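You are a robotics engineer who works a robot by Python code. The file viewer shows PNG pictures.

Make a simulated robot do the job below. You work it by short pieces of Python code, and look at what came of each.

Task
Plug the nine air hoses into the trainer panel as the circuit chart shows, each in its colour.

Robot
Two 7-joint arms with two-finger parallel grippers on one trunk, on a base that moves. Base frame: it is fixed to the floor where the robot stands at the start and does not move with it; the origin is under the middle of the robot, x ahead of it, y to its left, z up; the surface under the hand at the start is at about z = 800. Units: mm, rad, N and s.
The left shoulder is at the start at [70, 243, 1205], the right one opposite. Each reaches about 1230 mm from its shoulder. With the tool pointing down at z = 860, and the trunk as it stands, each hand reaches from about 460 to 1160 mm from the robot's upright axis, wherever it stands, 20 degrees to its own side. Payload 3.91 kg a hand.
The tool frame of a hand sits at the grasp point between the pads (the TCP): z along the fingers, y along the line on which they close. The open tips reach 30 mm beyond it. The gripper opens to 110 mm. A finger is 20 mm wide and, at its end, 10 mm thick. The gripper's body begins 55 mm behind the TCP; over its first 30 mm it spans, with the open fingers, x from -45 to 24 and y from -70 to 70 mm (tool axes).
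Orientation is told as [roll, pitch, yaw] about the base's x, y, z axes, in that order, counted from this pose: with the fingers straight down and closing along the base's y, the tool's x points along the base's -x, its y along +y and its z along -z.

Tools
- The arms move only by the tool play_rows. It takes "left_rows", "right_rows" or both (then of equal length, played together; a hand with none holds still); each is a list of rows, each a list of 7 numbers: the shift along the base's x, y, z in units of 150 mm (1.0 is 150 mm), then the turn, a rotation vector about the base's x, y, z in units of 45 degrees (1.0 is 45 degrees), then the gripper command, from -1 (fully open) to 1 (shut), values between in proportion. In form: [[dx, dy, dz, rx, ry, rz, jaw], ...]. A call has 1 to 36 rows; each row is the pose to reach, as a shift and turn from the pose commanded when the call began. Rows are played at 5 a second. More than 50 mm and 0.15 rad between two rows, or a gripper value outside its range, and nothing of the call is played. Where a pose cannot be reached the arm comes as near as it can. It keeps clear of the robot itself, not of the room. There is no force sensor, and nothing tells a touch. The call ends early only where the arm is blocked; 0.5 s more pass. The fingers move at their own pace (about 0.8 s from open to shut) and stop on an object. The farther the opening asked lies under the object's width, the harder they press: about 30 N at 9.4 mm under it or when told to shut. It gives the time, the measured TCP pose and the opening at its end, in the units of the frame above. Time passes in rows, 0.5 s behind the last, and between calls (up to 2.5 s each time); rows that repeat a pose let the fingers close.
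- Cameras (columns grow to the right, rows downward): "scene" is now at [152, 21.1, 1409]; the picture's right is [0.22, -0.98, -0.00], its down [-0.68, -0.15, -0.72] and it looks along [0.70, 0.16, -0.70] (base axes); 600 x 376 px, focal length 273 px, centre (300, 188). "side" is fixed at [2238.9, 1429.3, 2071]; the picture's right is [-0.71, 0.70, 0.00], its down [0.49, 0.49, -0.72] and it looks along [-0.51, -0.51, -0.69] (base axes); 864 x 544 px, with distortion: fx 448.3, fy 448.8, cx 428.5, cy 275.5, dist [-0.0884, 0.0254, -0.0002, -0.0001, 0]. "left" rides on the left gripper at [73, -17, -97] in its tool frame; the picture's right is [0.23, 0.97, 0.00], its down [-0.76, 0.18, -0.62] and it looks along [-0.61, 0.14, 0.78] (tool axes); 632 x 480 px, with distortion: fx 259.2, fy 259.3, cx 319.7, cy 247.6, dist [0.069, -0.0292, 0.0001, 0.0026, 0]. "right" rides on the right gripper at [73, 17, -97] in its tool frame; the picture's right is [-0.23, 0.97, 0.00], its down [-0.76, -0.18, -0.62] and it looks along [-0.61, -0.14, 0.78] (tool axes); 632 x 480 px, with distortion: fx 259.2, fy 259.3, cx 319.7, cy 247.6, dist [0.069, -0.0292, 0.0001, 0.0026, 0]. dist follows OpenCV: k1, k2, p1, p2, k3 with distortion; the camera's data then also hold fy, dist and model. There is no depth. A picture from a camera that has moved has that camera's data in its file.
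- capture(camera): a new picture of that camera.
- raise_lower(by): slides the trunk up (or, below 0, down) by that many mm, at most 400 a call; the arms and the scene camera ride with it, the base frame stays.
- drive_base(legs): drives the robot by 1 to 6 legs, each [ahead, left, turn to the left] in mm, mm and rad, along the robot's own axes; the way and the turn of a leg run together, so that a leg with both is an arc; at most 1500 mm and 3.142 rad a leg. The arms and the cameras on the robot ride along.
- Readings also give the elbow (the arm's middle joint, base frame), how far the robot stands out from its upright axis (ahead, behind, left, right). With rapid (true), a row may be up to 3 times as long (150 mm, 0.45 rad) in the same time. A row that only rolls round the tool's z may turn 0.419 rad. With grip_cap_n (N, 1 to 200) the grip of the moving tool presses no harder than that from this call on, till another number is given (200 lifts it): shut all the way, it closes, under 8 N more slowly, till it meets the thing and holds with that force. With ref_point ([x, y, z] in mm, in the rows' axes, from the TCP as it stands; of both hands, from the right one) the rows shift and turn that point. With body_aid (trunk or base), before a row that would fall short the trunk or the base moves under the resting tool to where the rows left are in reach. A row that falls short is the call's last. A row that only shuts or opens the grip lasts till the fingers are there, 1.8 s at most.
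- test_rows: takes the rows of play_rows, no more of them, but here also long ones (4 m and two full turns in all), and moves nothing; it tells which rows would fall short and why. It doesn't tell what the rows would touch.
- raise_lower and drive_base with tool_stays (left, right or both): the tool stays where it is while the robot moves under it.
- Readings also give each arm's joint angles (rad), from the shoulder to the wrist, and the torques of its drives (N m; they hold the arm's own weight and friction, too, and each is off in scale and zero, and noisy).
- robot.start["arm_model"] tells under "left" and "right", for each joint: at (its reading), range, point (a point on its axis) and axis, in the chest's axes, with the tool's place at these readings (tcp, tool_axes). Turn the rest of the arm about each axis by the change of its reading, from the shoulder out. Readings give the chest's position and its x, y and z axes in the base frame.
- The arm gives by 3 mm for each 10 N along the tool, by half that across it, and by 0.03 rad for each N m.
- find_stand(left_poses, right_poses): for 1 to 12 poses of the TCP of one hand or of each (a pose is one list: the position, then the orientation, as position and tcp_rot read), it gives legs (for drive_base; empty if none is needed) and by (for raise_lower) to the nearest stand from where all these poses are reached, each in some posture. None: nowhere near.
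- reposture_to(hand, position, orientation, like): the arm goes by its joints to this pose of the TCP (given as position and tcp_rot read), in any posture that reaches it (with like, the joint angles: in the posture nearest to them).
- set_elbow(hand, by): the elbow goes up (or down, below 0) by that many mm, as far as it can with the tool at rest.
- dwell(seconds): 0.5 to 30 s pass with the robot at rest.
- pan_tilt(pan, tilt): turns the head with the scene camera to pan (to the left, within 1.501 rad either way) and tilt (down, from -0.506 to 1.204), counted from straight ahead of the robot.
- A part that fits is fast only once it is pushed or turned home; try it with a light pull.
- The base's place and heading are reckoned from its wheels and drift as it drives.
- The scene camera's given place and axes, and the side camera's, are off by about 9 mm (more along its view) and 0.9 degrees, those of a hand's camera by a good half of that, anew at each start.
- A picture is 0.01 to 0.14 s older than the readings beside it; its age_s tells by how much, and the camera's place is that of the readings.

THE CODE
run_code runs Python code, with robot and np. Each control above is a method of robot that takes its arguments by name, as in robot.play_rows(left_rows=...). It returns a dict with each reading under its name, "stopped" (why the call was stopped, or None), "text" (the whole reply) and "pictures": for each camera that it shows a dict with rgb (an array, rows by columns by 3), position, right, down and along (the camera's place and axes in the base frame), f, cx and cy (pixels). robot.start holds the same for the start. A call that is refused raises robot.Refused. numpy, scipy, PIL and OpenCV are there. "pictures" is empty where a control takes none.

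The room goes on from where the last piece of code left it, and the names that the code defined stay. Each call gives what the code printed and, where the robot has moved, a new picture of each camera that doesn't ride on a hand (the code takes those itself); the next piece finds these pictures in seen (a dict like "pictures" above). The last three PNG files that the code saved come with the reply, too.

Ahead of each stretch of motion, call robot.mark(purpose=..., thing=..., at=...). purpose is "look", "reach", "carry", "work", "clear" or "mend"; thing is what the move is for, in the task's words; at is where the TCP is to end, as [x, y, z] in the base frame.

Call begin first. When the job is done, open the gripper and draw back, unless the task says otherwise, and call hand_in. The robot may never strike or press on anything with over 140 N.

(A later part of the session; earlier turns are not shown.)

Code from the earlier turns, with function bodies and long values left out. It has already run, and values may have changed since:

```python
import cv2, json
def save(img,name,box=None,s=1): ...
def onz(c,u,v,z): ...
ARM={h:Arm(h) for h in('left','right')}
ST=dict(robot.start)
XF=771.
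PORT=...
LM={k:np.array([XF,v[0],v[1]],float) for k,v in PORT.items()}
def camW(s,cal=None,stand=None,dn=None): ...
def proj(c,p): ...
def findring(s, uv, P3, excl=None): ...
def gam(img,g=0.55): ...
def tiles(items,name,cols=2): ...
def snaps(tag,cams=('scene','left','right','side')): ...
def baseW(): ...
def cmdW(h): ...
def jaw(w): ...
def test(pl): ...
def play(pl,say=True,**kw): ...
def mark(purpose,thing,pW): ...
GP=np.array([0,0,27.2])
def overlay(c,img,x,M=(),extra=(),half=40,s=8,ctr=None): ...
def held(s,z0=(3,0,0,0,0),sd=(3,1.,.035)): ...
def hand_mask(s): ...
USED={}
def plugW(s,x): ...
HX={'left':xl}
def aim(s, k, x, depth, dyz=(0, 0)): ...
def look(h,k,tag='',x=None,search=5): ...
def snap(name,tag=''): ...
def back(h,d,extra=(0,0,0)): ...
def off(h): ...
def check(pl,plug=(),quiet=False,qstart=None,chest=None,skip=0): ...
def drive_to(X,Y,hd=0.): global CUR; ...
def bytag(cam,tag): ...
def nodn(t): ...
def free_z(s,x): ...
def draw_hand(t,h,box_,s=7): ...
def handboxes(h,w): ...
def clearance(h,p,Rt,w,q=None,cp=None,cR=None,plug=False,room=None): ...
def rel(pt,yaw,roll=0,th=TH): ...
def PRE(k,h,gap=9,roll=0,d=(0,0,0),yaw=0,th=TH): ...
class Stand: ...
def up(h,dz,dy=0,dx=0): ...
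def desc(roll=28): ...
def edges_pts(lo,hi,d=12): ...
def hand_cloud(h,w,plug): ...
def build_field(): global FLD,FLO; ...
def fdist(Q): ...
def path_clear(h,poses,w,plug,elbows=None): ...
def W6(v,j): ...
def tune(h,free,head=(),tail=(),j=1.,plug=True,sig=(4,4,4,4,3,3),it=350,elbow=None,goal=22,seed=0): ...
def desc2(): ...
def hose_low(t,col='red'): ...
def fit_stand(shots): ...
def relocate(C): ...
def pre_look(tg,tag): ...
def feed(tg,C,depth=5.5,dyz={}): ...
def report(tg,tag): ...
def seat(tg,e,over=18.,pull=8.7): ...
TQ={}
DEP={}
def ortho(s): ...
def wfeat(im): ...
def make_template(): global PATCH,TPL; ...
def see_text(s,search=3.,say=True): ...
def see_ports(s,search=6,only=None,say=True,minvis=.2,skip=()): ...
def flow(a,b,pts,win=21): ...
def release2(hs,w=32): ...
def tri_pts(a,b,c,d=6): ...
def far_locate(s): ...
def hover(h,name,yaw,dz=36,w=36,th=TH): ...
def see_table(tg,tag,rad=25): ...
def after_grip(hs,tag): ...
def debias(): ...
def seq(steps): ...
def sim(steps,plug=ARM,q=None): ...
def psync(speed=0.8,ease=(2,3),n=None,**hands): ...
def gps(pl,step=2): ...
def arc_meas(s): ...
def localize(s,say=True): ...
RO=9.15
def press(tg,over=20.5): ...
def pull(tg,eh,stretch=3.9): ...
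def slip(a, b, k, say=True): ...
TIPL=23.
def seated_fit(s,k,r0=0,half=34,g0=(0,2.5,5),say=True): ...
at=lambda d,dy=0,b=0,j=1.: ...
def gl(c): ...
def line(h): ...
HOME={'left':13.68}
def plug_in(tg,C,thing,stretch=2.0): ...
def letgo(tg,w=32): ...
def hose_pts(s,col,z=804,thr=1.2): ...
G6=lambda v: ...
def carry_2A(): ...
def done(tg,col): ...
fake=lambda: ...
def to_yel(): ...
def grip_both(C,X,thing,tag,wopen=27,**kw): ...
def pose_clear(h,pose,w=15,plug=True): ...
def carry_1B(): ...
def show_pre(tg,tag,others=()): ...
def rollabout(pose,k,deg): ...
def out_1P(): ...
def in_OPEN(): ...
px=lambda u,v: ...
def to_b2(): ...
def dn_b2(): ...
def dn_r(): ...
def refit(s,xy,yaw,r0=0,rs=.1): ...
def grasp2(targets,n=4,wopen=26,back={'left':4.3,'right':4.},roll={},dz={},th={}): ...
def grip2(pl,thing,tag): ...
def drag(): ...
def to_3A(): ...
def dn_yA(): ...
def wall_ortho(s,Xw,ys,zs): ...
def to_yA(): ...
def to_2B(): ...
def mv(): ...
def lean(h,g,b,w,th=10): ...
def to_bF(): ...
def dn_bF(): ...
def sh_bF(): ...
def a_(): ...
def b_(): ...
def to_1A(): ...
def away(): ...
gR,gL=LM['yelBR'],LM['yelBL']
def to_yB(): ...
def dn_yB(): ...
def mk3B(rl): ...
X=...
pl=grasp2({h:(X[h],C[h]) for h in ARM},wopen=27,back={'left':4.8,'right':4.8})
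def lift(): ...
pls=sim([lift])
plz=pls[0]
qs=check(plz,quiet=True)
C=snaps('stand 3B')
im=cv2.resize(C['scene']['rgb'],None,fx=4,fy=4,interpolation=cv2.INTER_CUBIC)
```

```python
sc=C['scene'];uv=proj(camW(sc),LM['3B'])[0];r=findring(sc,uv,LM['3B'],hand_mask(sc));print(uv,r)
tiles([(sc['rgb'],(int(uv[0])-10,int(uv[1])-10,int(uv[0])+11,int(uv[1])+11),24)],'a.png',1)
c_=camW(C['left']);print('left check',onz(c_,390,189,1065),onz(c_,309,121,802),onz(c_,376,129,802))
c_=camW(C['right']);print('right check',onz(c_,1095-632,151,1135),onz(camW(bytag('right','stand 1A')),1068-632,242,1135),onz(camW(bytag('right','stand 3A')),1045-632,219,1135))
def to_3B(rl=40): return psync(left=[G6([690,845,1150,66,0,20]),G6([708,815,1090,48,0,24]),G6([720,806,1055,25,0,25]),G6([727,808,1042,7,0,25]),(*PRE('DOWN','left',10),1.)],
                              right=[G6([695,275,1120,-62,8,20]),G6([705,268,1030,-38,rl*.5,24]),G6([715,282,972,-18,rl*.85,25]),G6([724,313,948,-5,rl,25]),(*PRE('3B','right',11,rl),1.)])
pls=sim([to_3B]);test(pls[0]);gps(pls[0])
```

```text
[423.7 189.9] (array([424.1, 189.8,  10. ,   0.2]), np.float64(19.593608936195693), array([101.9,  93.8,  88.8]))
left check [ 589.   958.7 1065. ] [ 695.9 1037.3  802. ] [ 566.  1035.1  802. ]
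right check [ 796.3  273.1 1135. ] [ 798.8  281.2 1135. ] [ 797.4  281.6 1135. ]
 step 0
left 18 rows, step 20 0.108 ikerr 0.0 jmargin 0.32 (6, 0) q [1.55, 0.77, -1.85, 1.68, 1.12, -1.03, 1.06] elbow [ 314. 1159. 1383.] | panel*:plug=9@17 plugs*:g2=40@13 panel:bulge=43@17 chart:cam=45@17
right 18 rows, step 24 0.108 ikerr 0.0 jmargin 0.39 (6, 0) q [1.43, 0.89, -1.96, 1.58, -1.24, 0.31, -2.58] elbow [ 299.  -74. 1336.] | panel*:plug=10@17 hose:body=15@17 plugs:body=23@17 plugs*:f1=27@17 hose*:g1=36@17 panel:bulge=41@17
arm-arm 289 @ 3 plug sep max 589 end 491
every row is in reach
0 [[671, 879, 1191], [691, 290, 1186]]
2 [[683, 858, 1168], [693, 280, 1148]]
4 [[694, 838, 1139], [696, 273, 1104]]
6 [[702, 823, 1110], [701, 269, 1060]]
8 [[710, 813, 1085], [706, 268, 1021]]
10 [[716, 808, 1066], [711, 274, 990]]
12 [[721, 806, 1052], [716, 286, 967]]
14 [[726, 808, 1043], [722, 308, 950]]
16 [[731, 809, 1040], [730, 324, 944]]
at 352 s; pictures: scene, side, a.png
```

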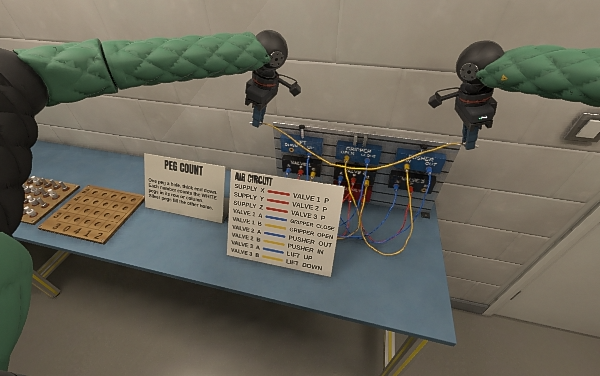

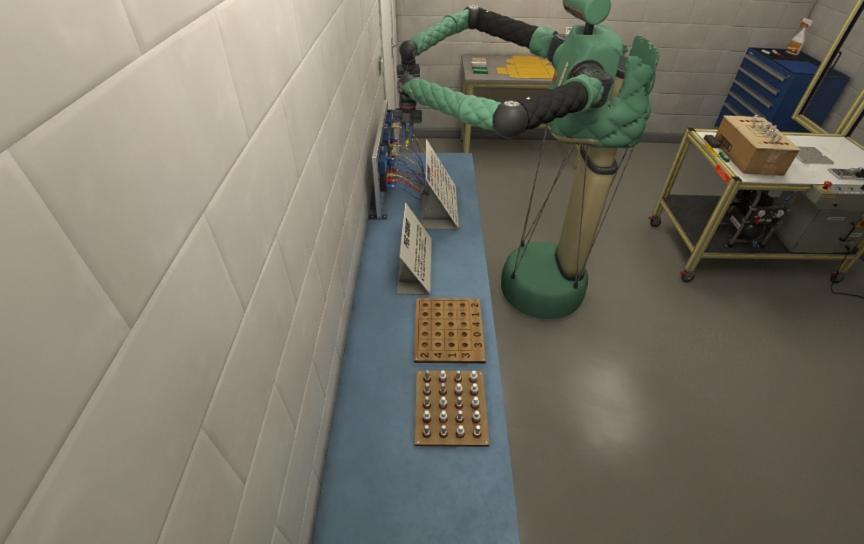

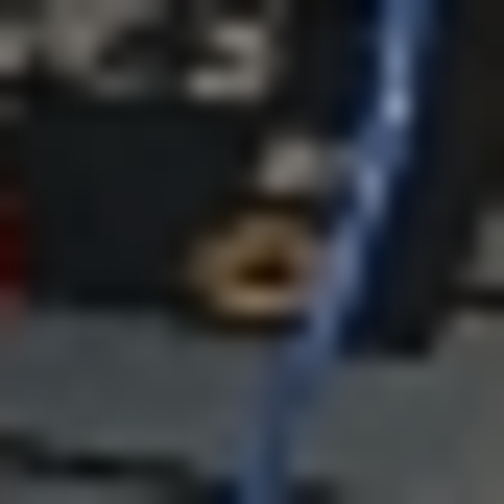

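```python
mark('carry','third yellow air hose to VALVE 3 B and LIFT DOWN',pls[0]['right'][-1][0]);play(pls[0])
tg={'left':'DOWN','right':'3B'};C=show_pre(tg,'pre 3B',[('left','1A',0),('left','1P',15),('left','1B',30),('left','UP',0),('right','3P',0),('right','3A',-8)])
```

```text
left grip pt [ 731.9  808.5 1040. ] read-cmd [-1.3 -1.2  0.2] [2. 0. 3.] w 14.6 q [1.55, 0.78, -1.843, 1.71, 1.107, -1.042, 1.075] elbow [ 306. 1164. 1387.]
right grip pt [731.2 328.8 943.8] read-cmd [-0.7  0.8 -0.1] [0. 1. 5.] w 14.8 q [1.407, 0.909, -1.915, 1.606, -1.316, 0.325, -2.529] elbow [ 286.  -82. 1333.]
left ports: DOWN(0.7,0.5;n25)
left letters 14 arcs {'1B': 20, '1P': 3} dn [ 0.1 -0.3 -0.3] rms 0.44 tip sd [0.32, 0.09, 0.16]
left DOWN tip-port [-11.23, -1.58, -0.19] axis yaw,pitch [0.1, -0.1]
right ports: 3B(-0.1,0.0;n24)
right letters 9 arcs {'IN': 33, '3P': 10, '3A': 2} dn [-1.3 -0.2  0.7] rms 0.46 tip sd [0.3, 0.16, 0.16]
right 3B tip-port [-13.13, 0.83, 0.64] axis yaw,pitch [0.3, -0.0]
left held: centre [4.59, 0.54, 0.43] yaw,pitch [-0.1  0. ] tip [27.59, 0.49, 0.44] n 30 rms 0.52
   HX [4.8 0.4 0. ]
right held: centre [5.15, -0.08, 1.51] yaw,pitch [-0.1  0.7] tip [28.15, -0.12, 1.81] n 21 rms 0.44
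   HX [ 5.  -0.1  1.4]
1A left pre 3B gap -0.0 roll -1 rear pts 11.3
1P left pre 3B gap 3.42 roll 13 rear pts 8.2
1B left pre 3B gap 0.69 roll 9 rear pts 9.0
UP left pre 3B gap 1.66 roll -4 rear pts 11.5
3P right pre 3B gap 0.29 roll 9 rear pts 9.4
3A right pre 3B gap 0.45 roll -18 rear pts 5.1
at 357 s; pictures: scene, side, b.png, a.png
```

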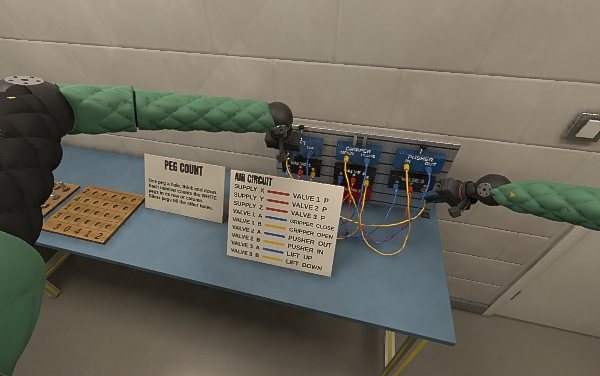

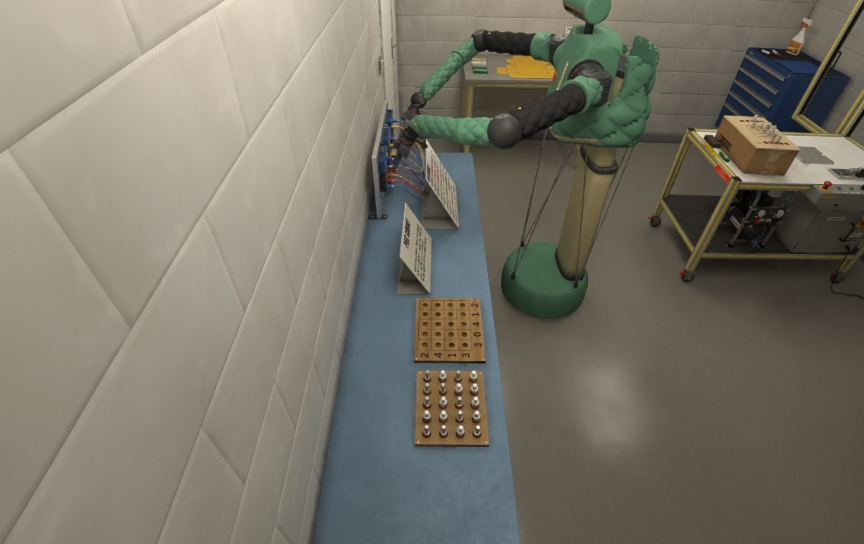

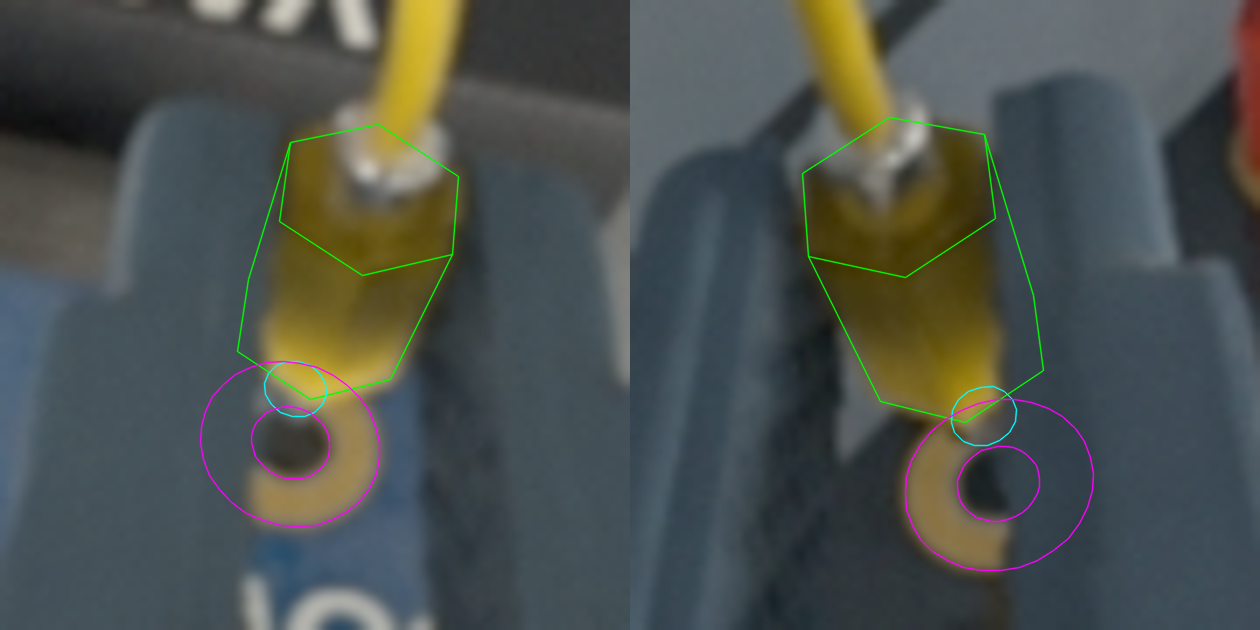

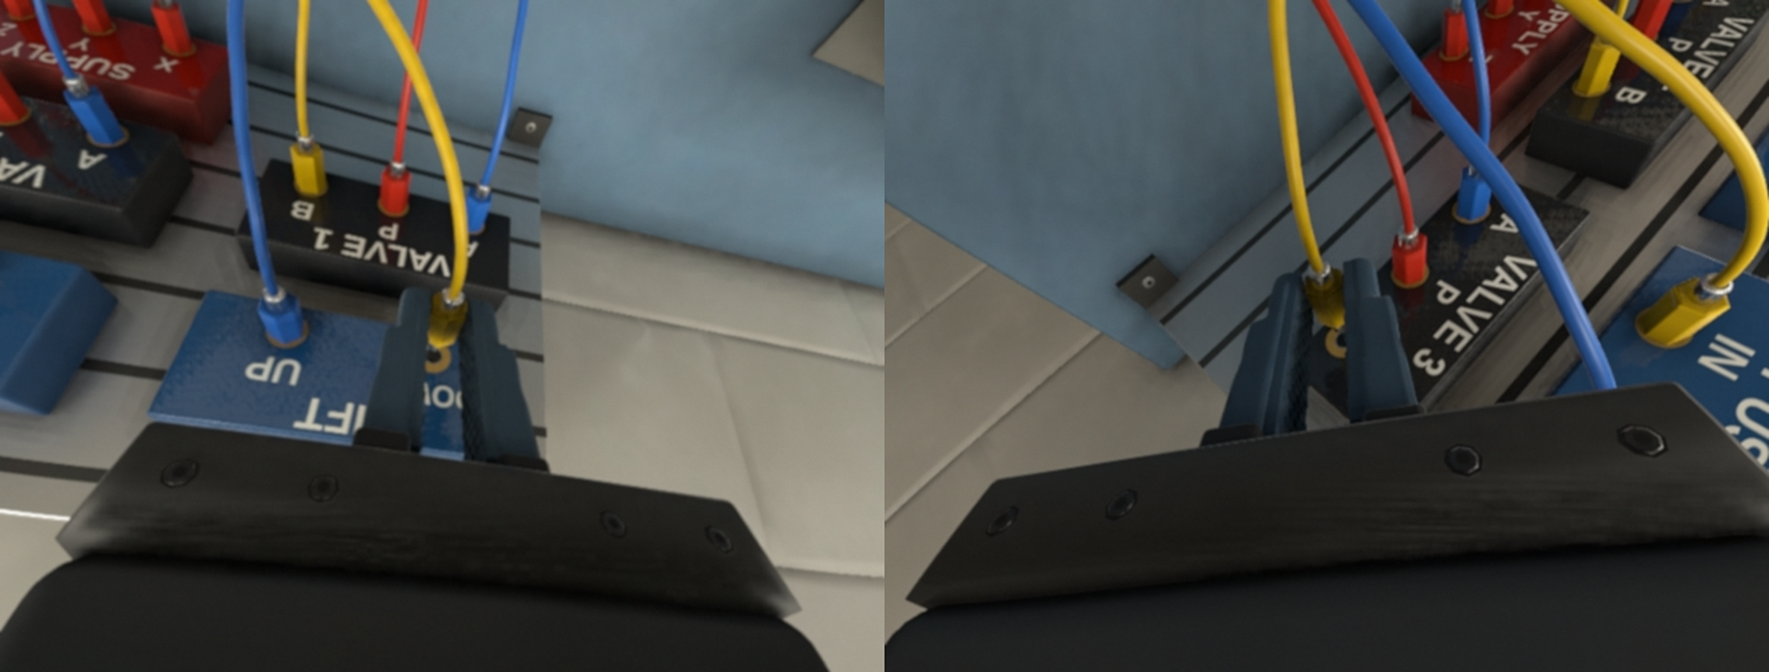

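```python
HX['left'][0]=4.3;HX['left'][2]=.2
e=plug_in(tg,C,'yellow air hose into VALVE 3 B and LIFT DOWN')
```

```text
left no ports
left letters 15 arcs {'UP': 1, 'DOWN': 12, '1B': 22, '1P': 2} dn [-0.1 -0.4  0.6] rms 0.3 tip sd [0.29, 0.09, 0.16]
left DOWN tip-port [3.87, -0.03, -0.15] axis yaw,pitch [0.2, -0.2]
   commanded depth 5.5 F [ 2.6 -1.3  0.8] w 14.6
right no ports
right letters 7 arcs {'IN': 31, '3B': 14, '3P': 12, '2B': 25} dn [-1.5  1.4 -1.1] rms 0.48 tip sd [0.26, 0.11, 0.1]
right 3B tip-port [3.39, 0.31, 0.0] axis yaw,pitch [-0.2, -0.3]
   commanded depth 5.5 F [ 2.6 -0.7  1. ] w 14.8
left no ports
left letters 15 arcs {'UP': 3, 'DOWN': 1, '1B': 22, '1P': 2} dn [-0.4 -0.5  0.7] rms 0.44 tip sd [0.3, 0.1, 0.19]
left DOWN tip-port [12.91, 0.06, -0.43] axis yaw,pitch [0.1, -0.9]
   commanded depth 20.5 F [21.7 -2.1 -1.2] w 14.6
right no ports
right letters 5 arcs {'IN': 24, '3B': 7, '3P': 16, '3A': 4, '2B': 25} dn [-2.2  0.7  0.5] rms 0.46 tip sd [0.28, 0.15, 0.1]
right 3B tip-port [12.97, 0.41, -0.11] axis yaw,pitch [0.3, -0.8]
   commanded depth 20.5 F [19.1 -0.8  0. ] w 14.8
left no ports
left letters 12 arcs {'UP': 3, 'DOWN': 1, '1B': 20, '1P': 3} dn [-0.9 -0.5 -1.3] rms 0.68 tip sd [0.35, 0.1, 0.21]
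left DOWN tip-port [12.62, 0.17, -0.2] axis yaw,pitch [0.1, 0.0]
   commanded depth 10.91 F [-4.7  0.   0.4] w 14.6
right no ports
right letters 6 arcs {'IN': 27, '3B': 7, '3P': 16, '3A': 5, '2B': 24} dn [-2.   0.8  0.5] rms 0.49 tip sd [0.27, 0.15, 0.1]
right 3B tip-port [12.97, 0.36, -0.07] axis yaw,pitch [-0.2, -0.2]
   commanded depth 10.97 F [-6.2 -4.3  1.8] w 14.8
  ==> left DOWN home 12.91 after pull 12.62 stretch 1.71
  ==> right 3B home 12.97 after pull 12.97 stretch 2.0
at 360 s; pictures: scene, side, b.png
```

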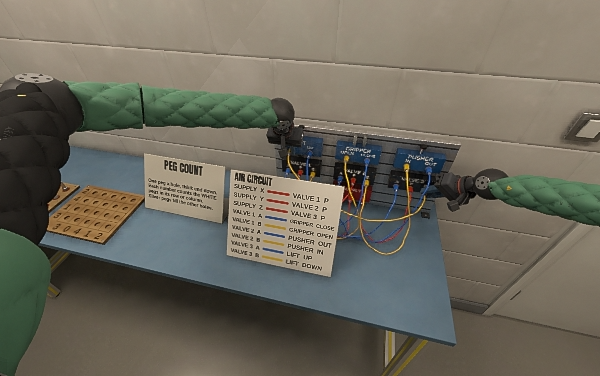

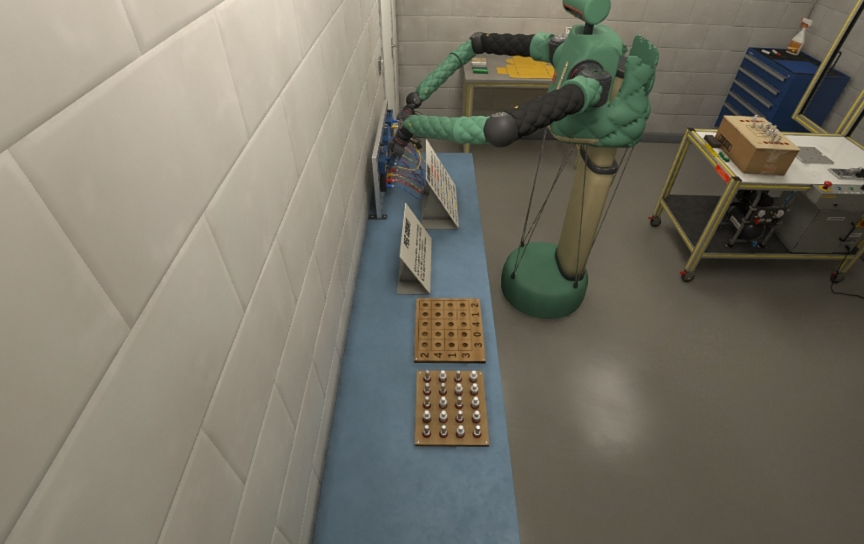

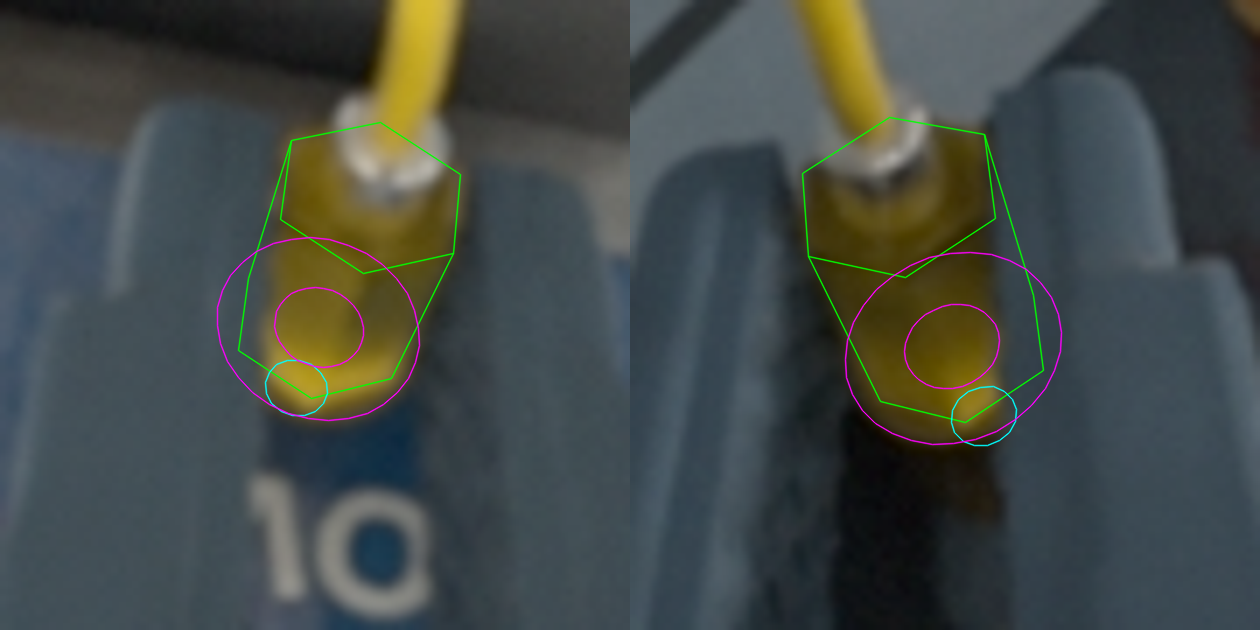

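```python
done(tg,'yel')
def model_view(s,k,r,g=0,half=24):
    c_=camW(s);t=np.arange(32)*np.pi/16;circ=np.stack([0*t,np.cos(t),np.sin(t)],1)
    return overlay(c_,s['rgb'],np.array([XF-11-g,LM[k][1],LM[k][2],0,0,np.radians(r)]),(),extra=[LM[k]+RO*circ],half=half,s=8)
sa=bytag('left','pre 3B');sb=bytag('left','pulled DOWN');rows=[]
for s in(sa,sb):
    rows.append(np.hstack([model_view(s,k,r) for k,r in[('1A',0),('1P',13),('1B',25),('UP',-4),('2A',25)]]))
    for k,r in[('1A',0),('1P',13),('1B',25),('UP',-4),('2A',25)]:
        try: seated_fit(s,k,r,g0=(0,1.5))
        except Exception as ex: print(k,'n/a')
save(np.vstack(rows),'a.png')
```

```text
1A left pre 3B gap 0.02 roll -1 rear pts 10.5
1P left pre 3B gap 0.37 roll 12 rear pts 8.9
1B left pre 3B gap 0.61 roll 10 rear pts 11.0
UP left pre 3B gap 1.65 roll -5 rear pts 11.6
2A left pre 3B gap 0.84 roll 45 rear pts 7.5
1A left pulled DOWN gap -0.03 roll 1 rear pts 13.0
1P left pulled DOWN gap -0.18 roll 17 rear pts 10.8
1B left pulled DOWN gap 0.42 roll 12 rear pts 9.5
UP left pulled DOWN gap 1.01 roll -6 rear pts 6.4
2A left pulled DOWN gap 0.65 roll 45 rear pts 7.2
at 360 s; pictures: a.png
```

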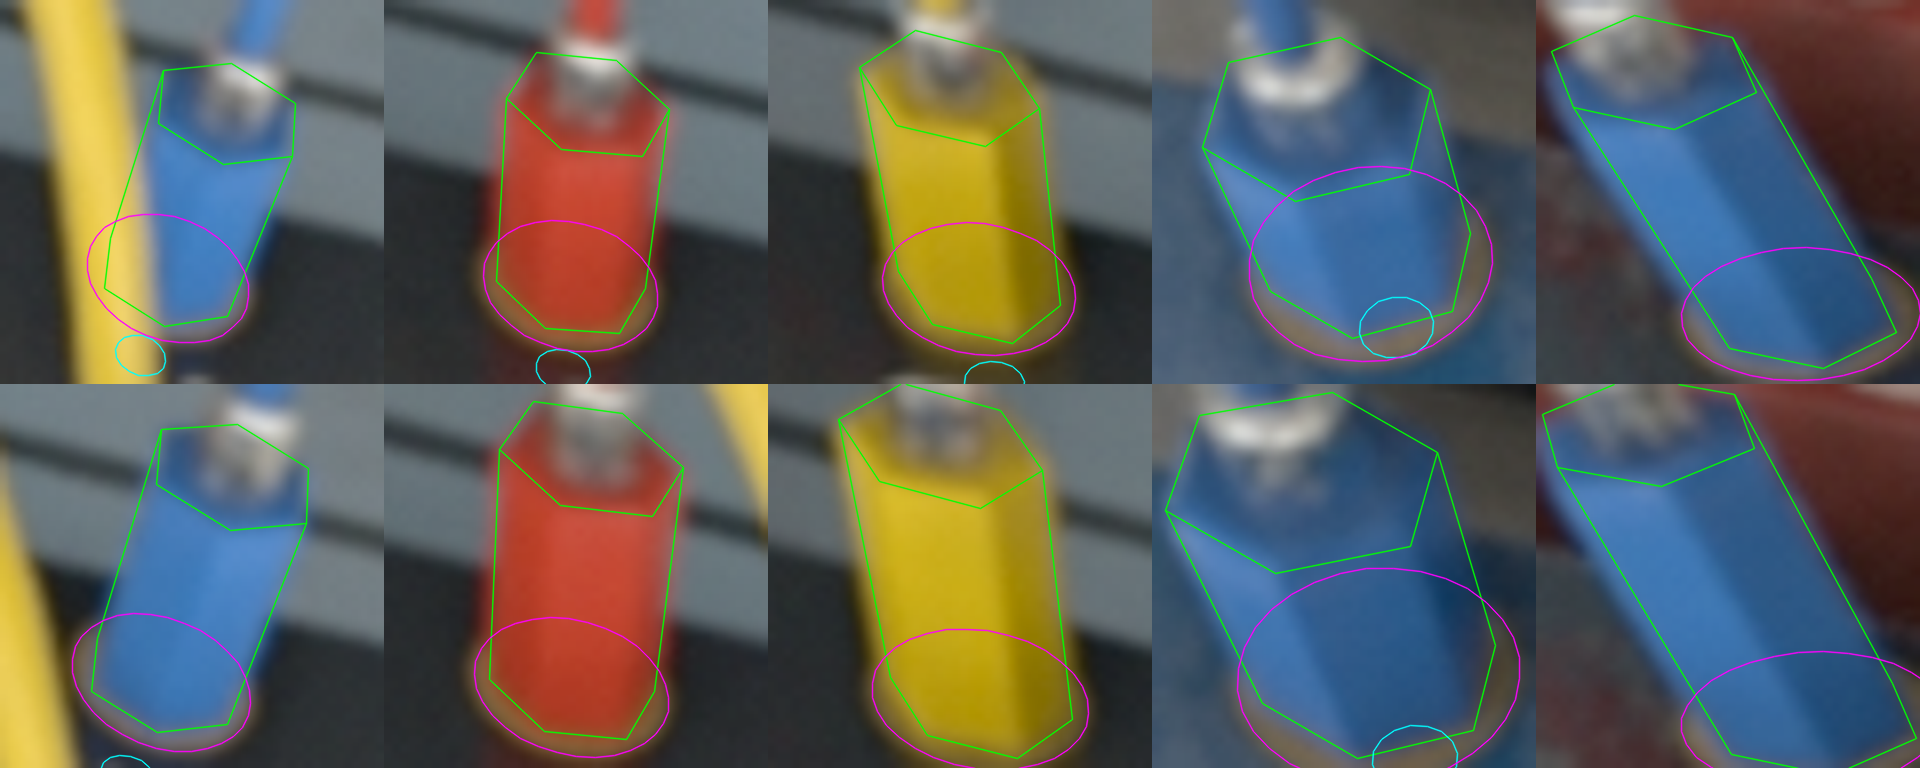

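```python
s=bytag('left','stand 2B')
for k,r in[('UP',-4),('1B',25),('1P',13)]:
    try: seated_fit(s,k,r,g0=(-1.5,0,1.5))
    except Exception as ex: print(k,'n/a')
save(gam(s['rgb']),'a.png',(195,5,285,105),10)
```

```text
UP left stand 2B gap 0.41 roll -4 rear pts 7.5
1B left stand 2B gap -1.18 roll 22 rear pts 8.5
1P left stand 2B gap -1.43 roll 15 rear pts 8.8
at 360 s; pictures: a.png
```

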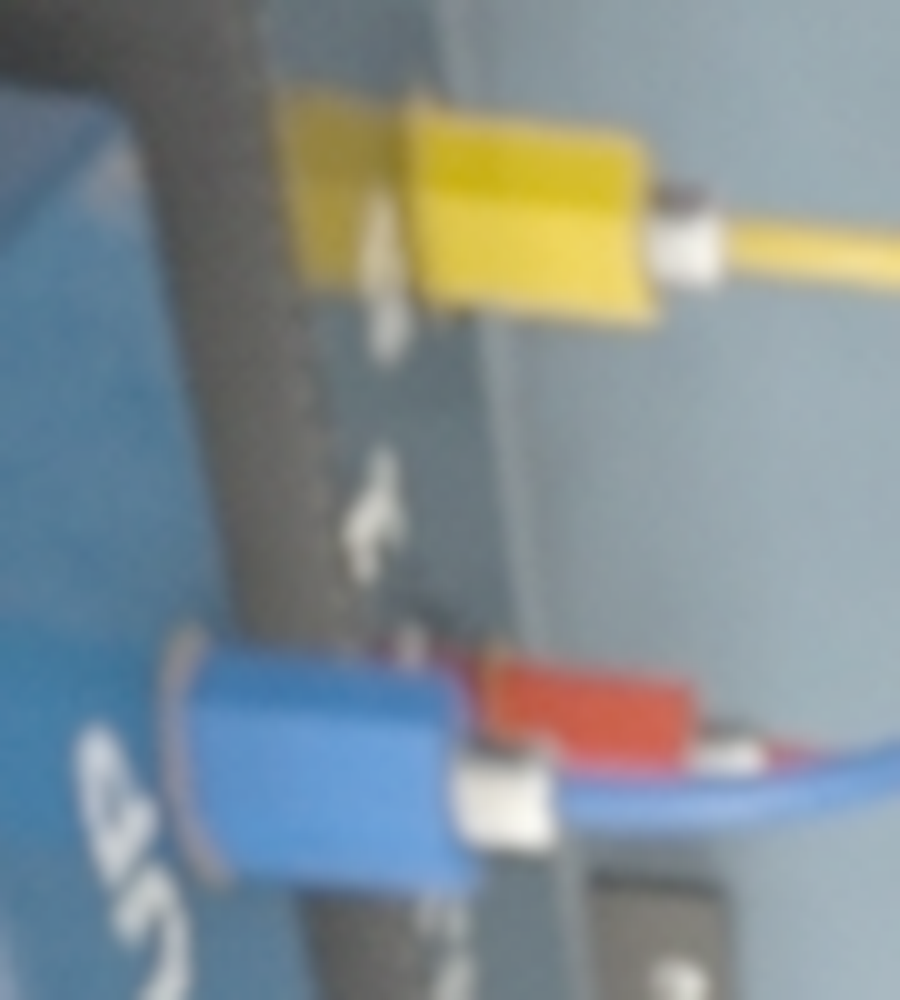

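```python
items=[]
for cam,tag,k in[('left','stand 2B','UP'),('right','stand 1A','OUT'),('right','stand 1A','3A'),('right','stand 1A','IN'),('right','stand 3A','OUT'),('left','pulled DOWN','UP'),('right','pre IN','OUT'),('right','pulled CLOSE','OUT')]:
    s=bytag(cam,tag);c_=camW(s);u,v=proj(c_,LM[k]-[11,0,0])[0];d=c_['position']-LM[k];print(cam,tag,k,'angle',np.degrees(np.arcsin(-d[0]/np.linalg.norm(d))).round(),'dist',np.linalg.norm(d).round())
    items.append((gam(s['rgb']),(int(u)-26,int(v)-26,int(u)+26,int(v)+26),9))
tiles(items,'a.png',4)
for t in('feed UP','home UP','pulled UP'):
    s=bytag('left',t);x,o=held(s,z0=(4,.5,0,0,0),sd=(3,.5,.02))
for t in('home DOWN','home 1A','home 2A','home 2B'):
    s=bytag('left',t);x,o=held(s,z0=(4,.5,0,0,0),sd=(3,.5,.02));ctr,a=plugW(s,x);print('    ',t,(ctr+a*TIPL-LM[t[5:]]).round(2))
s=bytag('left','home UP');x,o=held(s,z0=(4,.5,0,0,0),sd=(3,.5,.02));ctr,a=plugW(s,x);print('    UP',(ctr+a*TIPL-LM['UP']).round(2))
```

```text
left stand 2B UP angle 20.0 dist 287.0
right stand 1A OUT angle 15.0 dist 310.0
right stand 1A 3A angle 13.0 dist 362.0
right stand 1A IN angle 16.0 dist 278.0
right stand 3A OUT angle 12.0 dist 282.0
left pulled DOWN UP angle 56.0 dist 168.0
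right pre IN OUT angle 51.0 dist 192.0
right pulled CLOSE OUT angle 29.0 dist 264.0
left held: centre [4.95, 0.45, 0.73] yaw,pitch [0.1 0. ] tip [27.95, 0.51, 0.74] n 17 rms 0.51
left held: centre [5.0, 0.61, 0.73] yaw,pitch [ 0.5 -0.2] tip [28.0, 0.8, 0.65] n 23 rms 0.66
left held: centre [4.88, 0.56, 0.74] yaw,pitch [ 0.3 -0.1] tip [27.88, 0.66, 0.72] n 24 rms 0.6
left held: centre [3.68, 0.35, 1.09] yaw,pitch [-0.3  0.4] tip [26.68, 0.25, 1.27] n 28 rms 0.58
     home DOWN [12.3 -0.1  0.7]
left held: centre [8.19, 1.13, 1.1] yaw,pitch [0.1 0.3] tip [31.19, 1.15, 1.24] n 15 rms 0.64
     home 1A [17.3  0.8 -0.1]
left held: centre [7.79, 1.04, 1.14] yaw,pitch [0.  0.3] tip [30.79, 1.05, 1.27] n 18 rms 0.47
     home 2A [16.9  0.9  0.4]
left held: centre [3.57, 0.59, 0.7] yaw,pitch [ 0.  -0.5] tip [26.57, 0.61, 0.51] n 32 rms 0.72
     home 2B [13.3  0.5 -0.4]
left held: centre [5.0, 0.61, 0.73] yaw,pitch [ 0.5 -0.2] tip [28.0, 0.8, 0.65] n 23 rms 0.66
    UP [12.4  0.3 -0.1]
at 360 s; pictures: a.png
```

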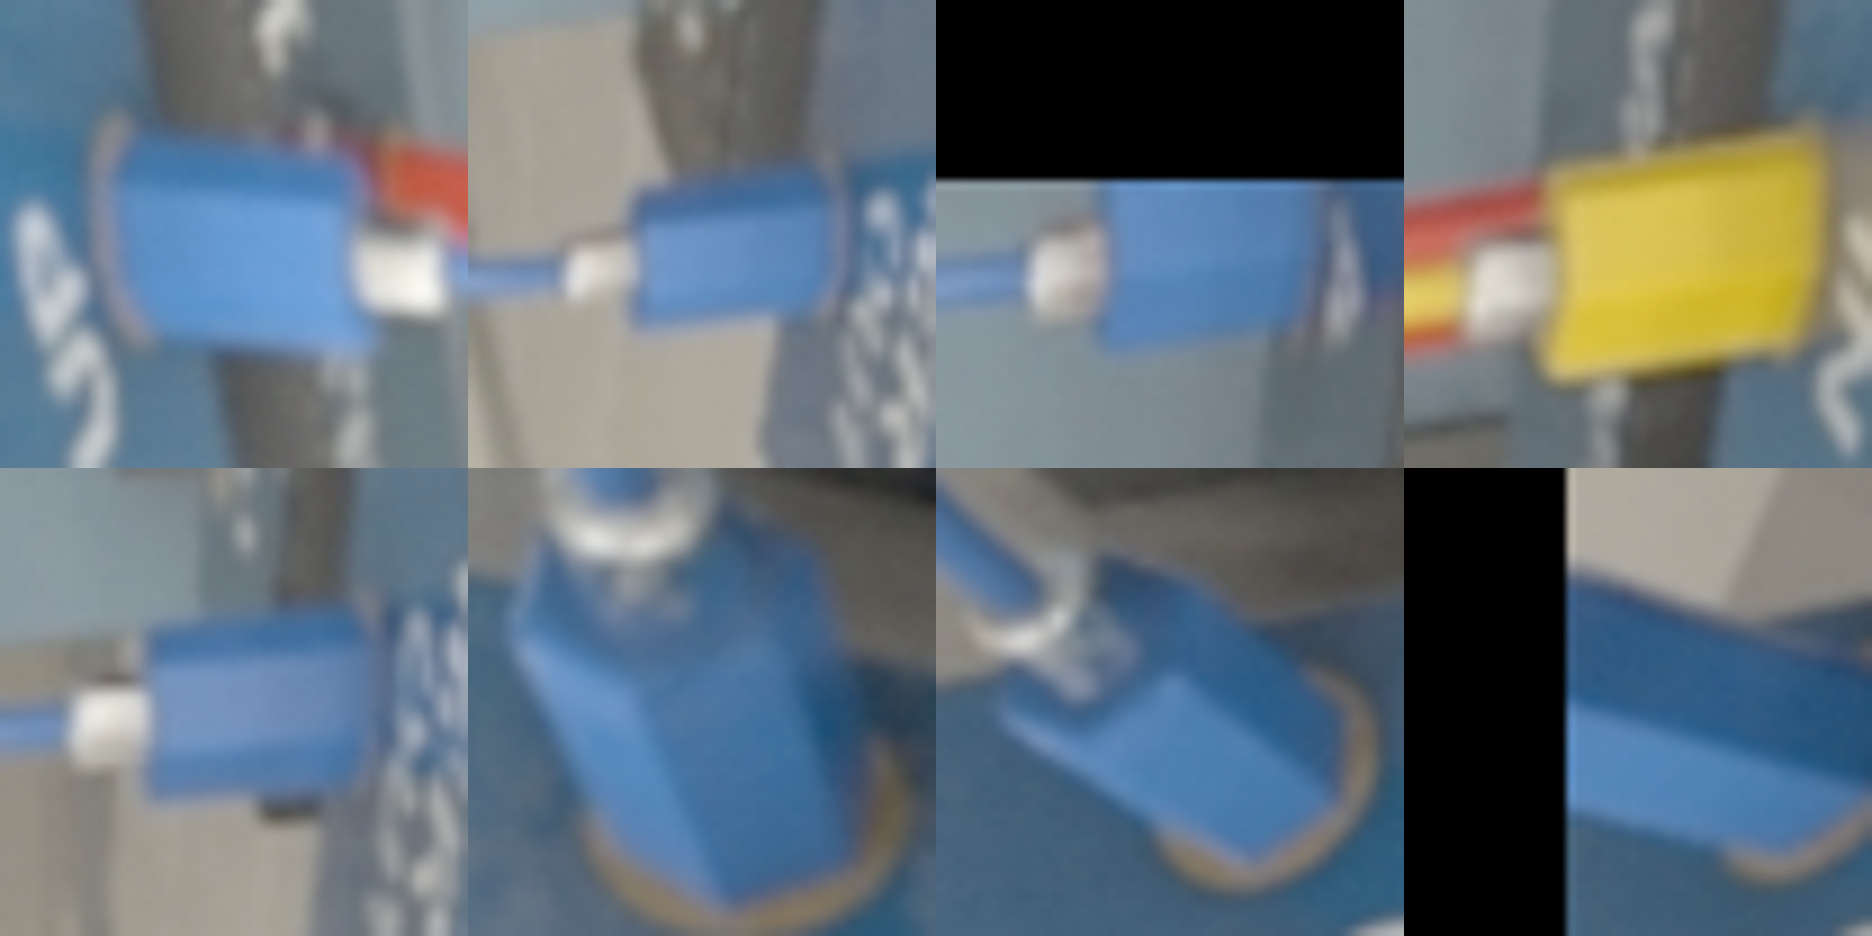

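```python
J=jaw(28);s=bytag('left','pulled DOWN');pa,Ra=aim(s,'UP',HX['left'],10.7+1.7);pb,Rb=cmdW('left')
def hop(): return psync(left=[(pb+[-3,0,16],Rb,J),(pb+[-5,-12,30],Rb,J),(pa+[-4,12,30],Ra,J),(pa+[-1,1,13],Ra,jaw(27)),(pa,Ra,jaw(26))],
                        right=[(*back('right',16),J),(*back('right',34),J),W6([728,285,985,-4,36,25],J),W6([705,255,1020,-12,26,24],J),W6([670,225,1060,-20,15,22],jaw(40))],ease=(1,2))
pls=sim([lambda:letgo(tg,28),hop],plug=());gps(pls[1],1)
mark('clear','yellow air hose in VALVE 3 B and LIFT DOWN',pls[0]['right'][-1][0]);play(pls[0],say=False)
mark('mend','blue air hose plug in LIFT UP, slightly proud',pls[1]['left'][-1][0]);play(pls[1])
s,o=look('left','UP','over UP');os_=[o[:544,:544]]
for k,r in[('UP',-4),('DOWN',0),('OPEN',0)]:
    try: os_.append(seated_fit(s,k,r,g0=(0,1.5)))
    except Exception as ex: print(k,'fail',ex)
save(np.hstack(os_),'b.png',None,.85);sr=snap('right','after 3B');save(np.hstack([s['rgb'],sr['rgb']]),'a.png',None,1.4)
```

```text
step 0
left 3 rows, step 6 0 ikerr 0.0 jmargin 0.72 (3, 1) q [1.54, 0.74, -1.85, 1.61, 1.15, -1.01, 1.01] elbow [ 325. 1146. 1383.] | panel*:f1=0@0 plugs*:f2=0@0 panel:bulge=18@0 chart:cam=54@1
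right 3 rows, step 6 0 ikerr 0.0 jmargin 0.37 (7, 0) q [1.36, 0.87, -1.85, 1.51, -1.24, 0.37, -2.62] elbow [ 305.  -66. 1314.] | panel*:f1=0@0 plugs*:f1=0@0 hose:body=12@1 plugs:body=15@0 panel:bulge=16@0 hose*:g1=36@2
arm-arm 428 @ 2 plug sep max 493 end 493
 step 1
left 8 rows, step 32 0.001 ikerr 0.0 jmargin 0.72 (3, 0) q [1.54, 0.65, -1.84, 1.62, 1.13, -1.05, 1.11] elbow [ 354. 1108. 1380.] | plugs*:f2=4@4 panel*:f1=5@7 panel:bulge=23@7 chart:cam=52@7
right 8 rows, step 29 0.11 ikerr 0.0 jmargin 0.36 (3, 7) q [1.84, 1.0, -2.21, 1.88, -1.94, 0.8, -1.65] elbow [ 253. -117. 1464.] | plugs*:f1=8@0 panel*:f2=9@0 hose:body=24@0 plugs:body=27@0 panel:bulge=29@0 hose*:g1=36@0
arm-arm 399 @ 4 plug sep max 523 end 523
0 [[753, 811, 1056], [752, 318, 955]]
1 [[751, 783, 1070], [739, 300, 973]]
2 [[752, 752, 1070], [726, 283, 987]]
3 [[753, 745, 1061], [715, 267, 1005]]
4 [[755, 742, 1052], [703, 253, 1022]]
5 [[755, 741, 1046], [688, 239, 1041]]
6 [[756, 741, 1042], [676, 230, 1054]]
7 [[756, 741, 1040], [670, 225, 1060]]
left grip pt [ 754.3  739.8 1040. ] read-cmd [-1.4 -1.5 -0.1] [ 5. -1. -1.] w 26.5 q [1.543, 0.663, -1.829, 1.649, 1.108, -1.07, 1.119] elbow [ 344. 1116. 1382.]
right grip pt [ 667.5  224.3 1061.1] read-cmd [-2.6 -0.6  1. ] [-1. -1. -4.] w 42.6 q [1.803, 1.028, -2.145, 1.908, -1.967, 0.838, -1.651] elbow [ 242. -124. 1454.]
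left no ports
left letters 23 arcs {'OPEN': 33, 'DOWN': 30, '2P': 8, '1B': 19, '1P': 4} dn [-0.8  0.3 -0.3] rms 0.66 tip sd [0.1, 0.08, 0.07]
left UP tip-port [9.73, 0.01, -0.12] axis yaw,pitch [-0.4, -0.0]
UP left over UP gap 0.04 roll -6 rear pts 4.2
DOWN left over UP gap 0.67 roll 12 rear pts 10.0
OPEN left over UP gap 0.15 roll -8 rear pts 6.4
at 364 s; pictures: scene, side, b.png, a.png
```

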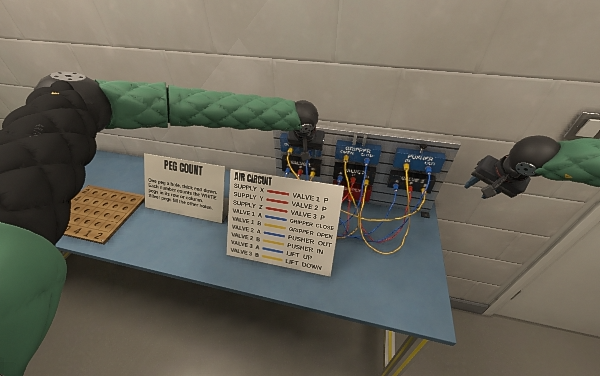

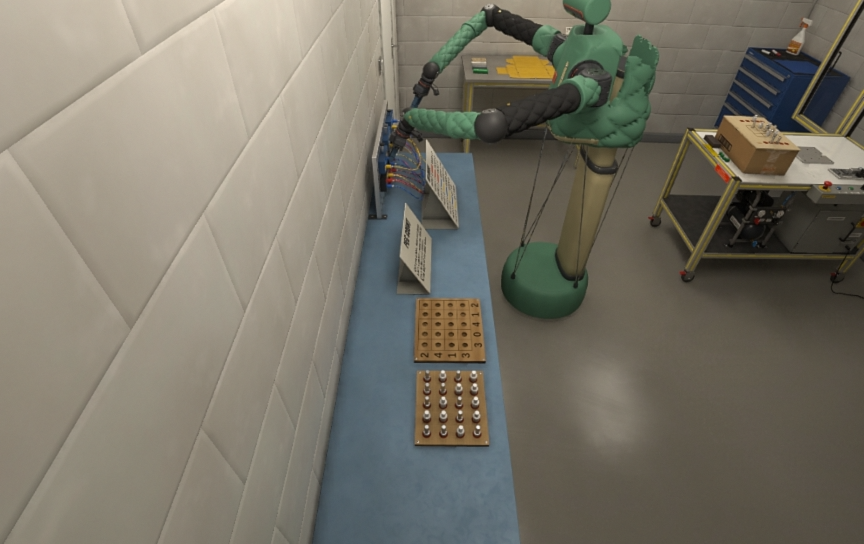

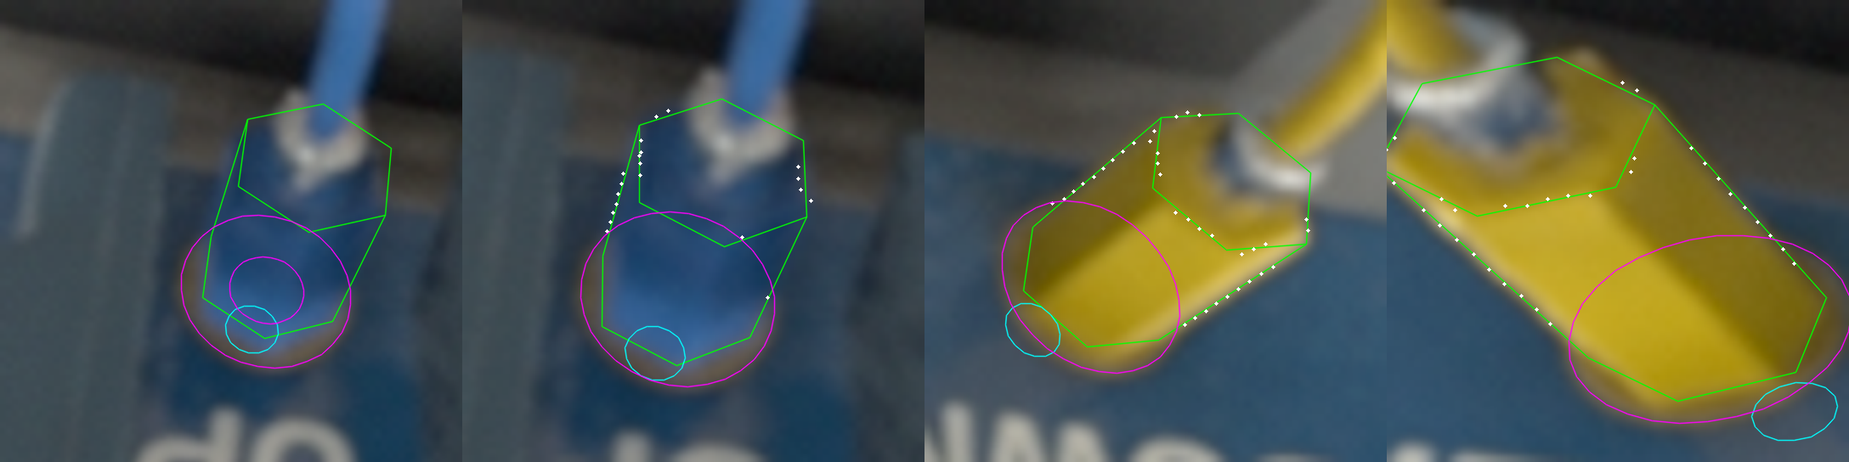

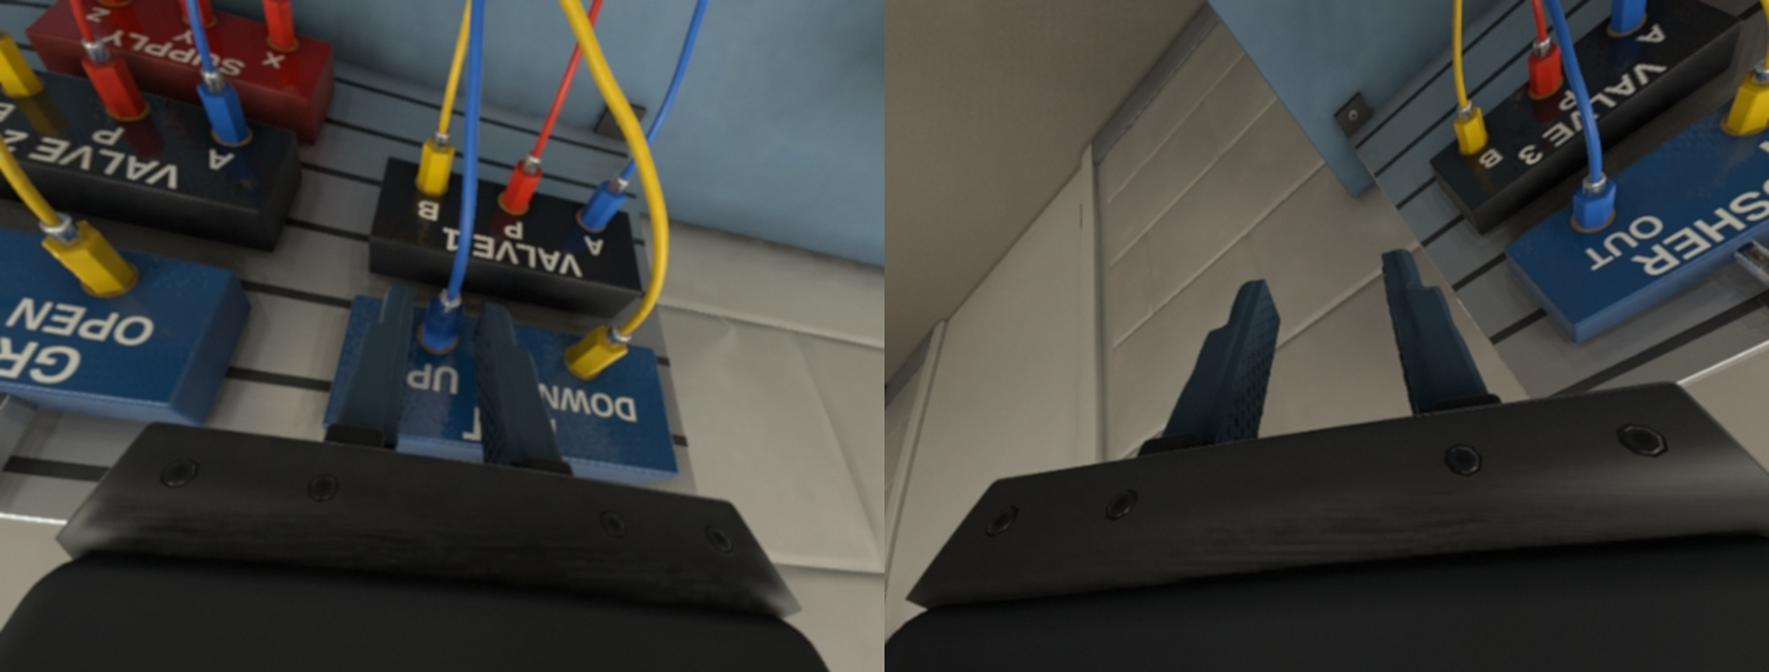

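```python
tg={'left':'UP'};ln=line('left');TQ['left']=np.array(ST['left_joint torques']);DEP['left']=9.73+1
mark('mend','blue air hose plug in LIFT UP, press flush',ln(3)[0]);play({'left':[ln(1,jaw(26)),ln(1,1.)]},say=False)
e0=report(tg,'gripped');s0=bytag('left','gripped UP')
ln=line('left');play({'left':[ln(4),ln(8),ln(10.5)]},say=False);DEP['left']+=10.5
eh=report(tg,'home2');s1=bytag('left','home2 UP');slip(s0,s1,'UP')
HOME['left']=eh['left'][0]
ln=line('left');d=HOME['left']-DEP['left'];play({'left':[ln(d+3),ln(d),ln(d-1.2),ln(d-2)]},say=False);DEP['left']=HOME['left']-2;report(tg,'pulled2');s2=bytag('left','pulled2 UP');slip(s0,s2,'UP')
tiles([(gam(t['rgb']),(285,185,355,275),7) for t in(s0,s1,s2)],'a.png',3)
```

```text
left no ports
left letters 23 arcs {'OPEN': 33, 'DOWN': 28, '2P': 8, '1B': 19, '1P': 3, '1A': 3} dn [-0.8  0.5 -0.1] rms 0.55 tip sd [0.1, 0.08, 0.07]
left UP tip-port [9.88, -0.65, -0.03] axis yaw,pitch [-0.6, -0.0]
   commanded depth 10.73 F [-0.6  1.1  0.9] w 14.4
left no ports
left letters 23 arcs {'OPEN': 33, 'DOWN': 28, '2P': 7, '1B': 19, '1P': 3} dn [-0.8 -0.   0.1] rms 0.47 tip sd [0.09, 0.08, 0.07]
left UP tip-port [12.14, -0.1, -0.43] axis yaw,pitch [-0.5, -1.3]
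   commanded depth 21.23 F [25.1 -3.6 -1.5] w 14.5
slip UP [2.24, 0.56, -0.38] n 13191 rms 4.8 of 18.8
left no ports
left letters 21 arcs {'OPEN': 34, 'DOWN': 28, '2P': 9, '1B': 20, '1P': 4, '1A': 2} dn [-0.6 -0.5 -0.9] rms 0.54 tip sd [0.1, 0.09, 0.07]
left UP tip-port [12.15, -0.08, -0.21] axis yaw,pitch [-0.4, 0.0]
   commanded depth 10.142077219342696 F [-4.4 -1.   1.7] w 14.3
slip UP [2.22, 0.58, -0.16] n 13191 rms 4.6 of 18.8
at 367 s; pictures: scene, side, b.png, a.png
```

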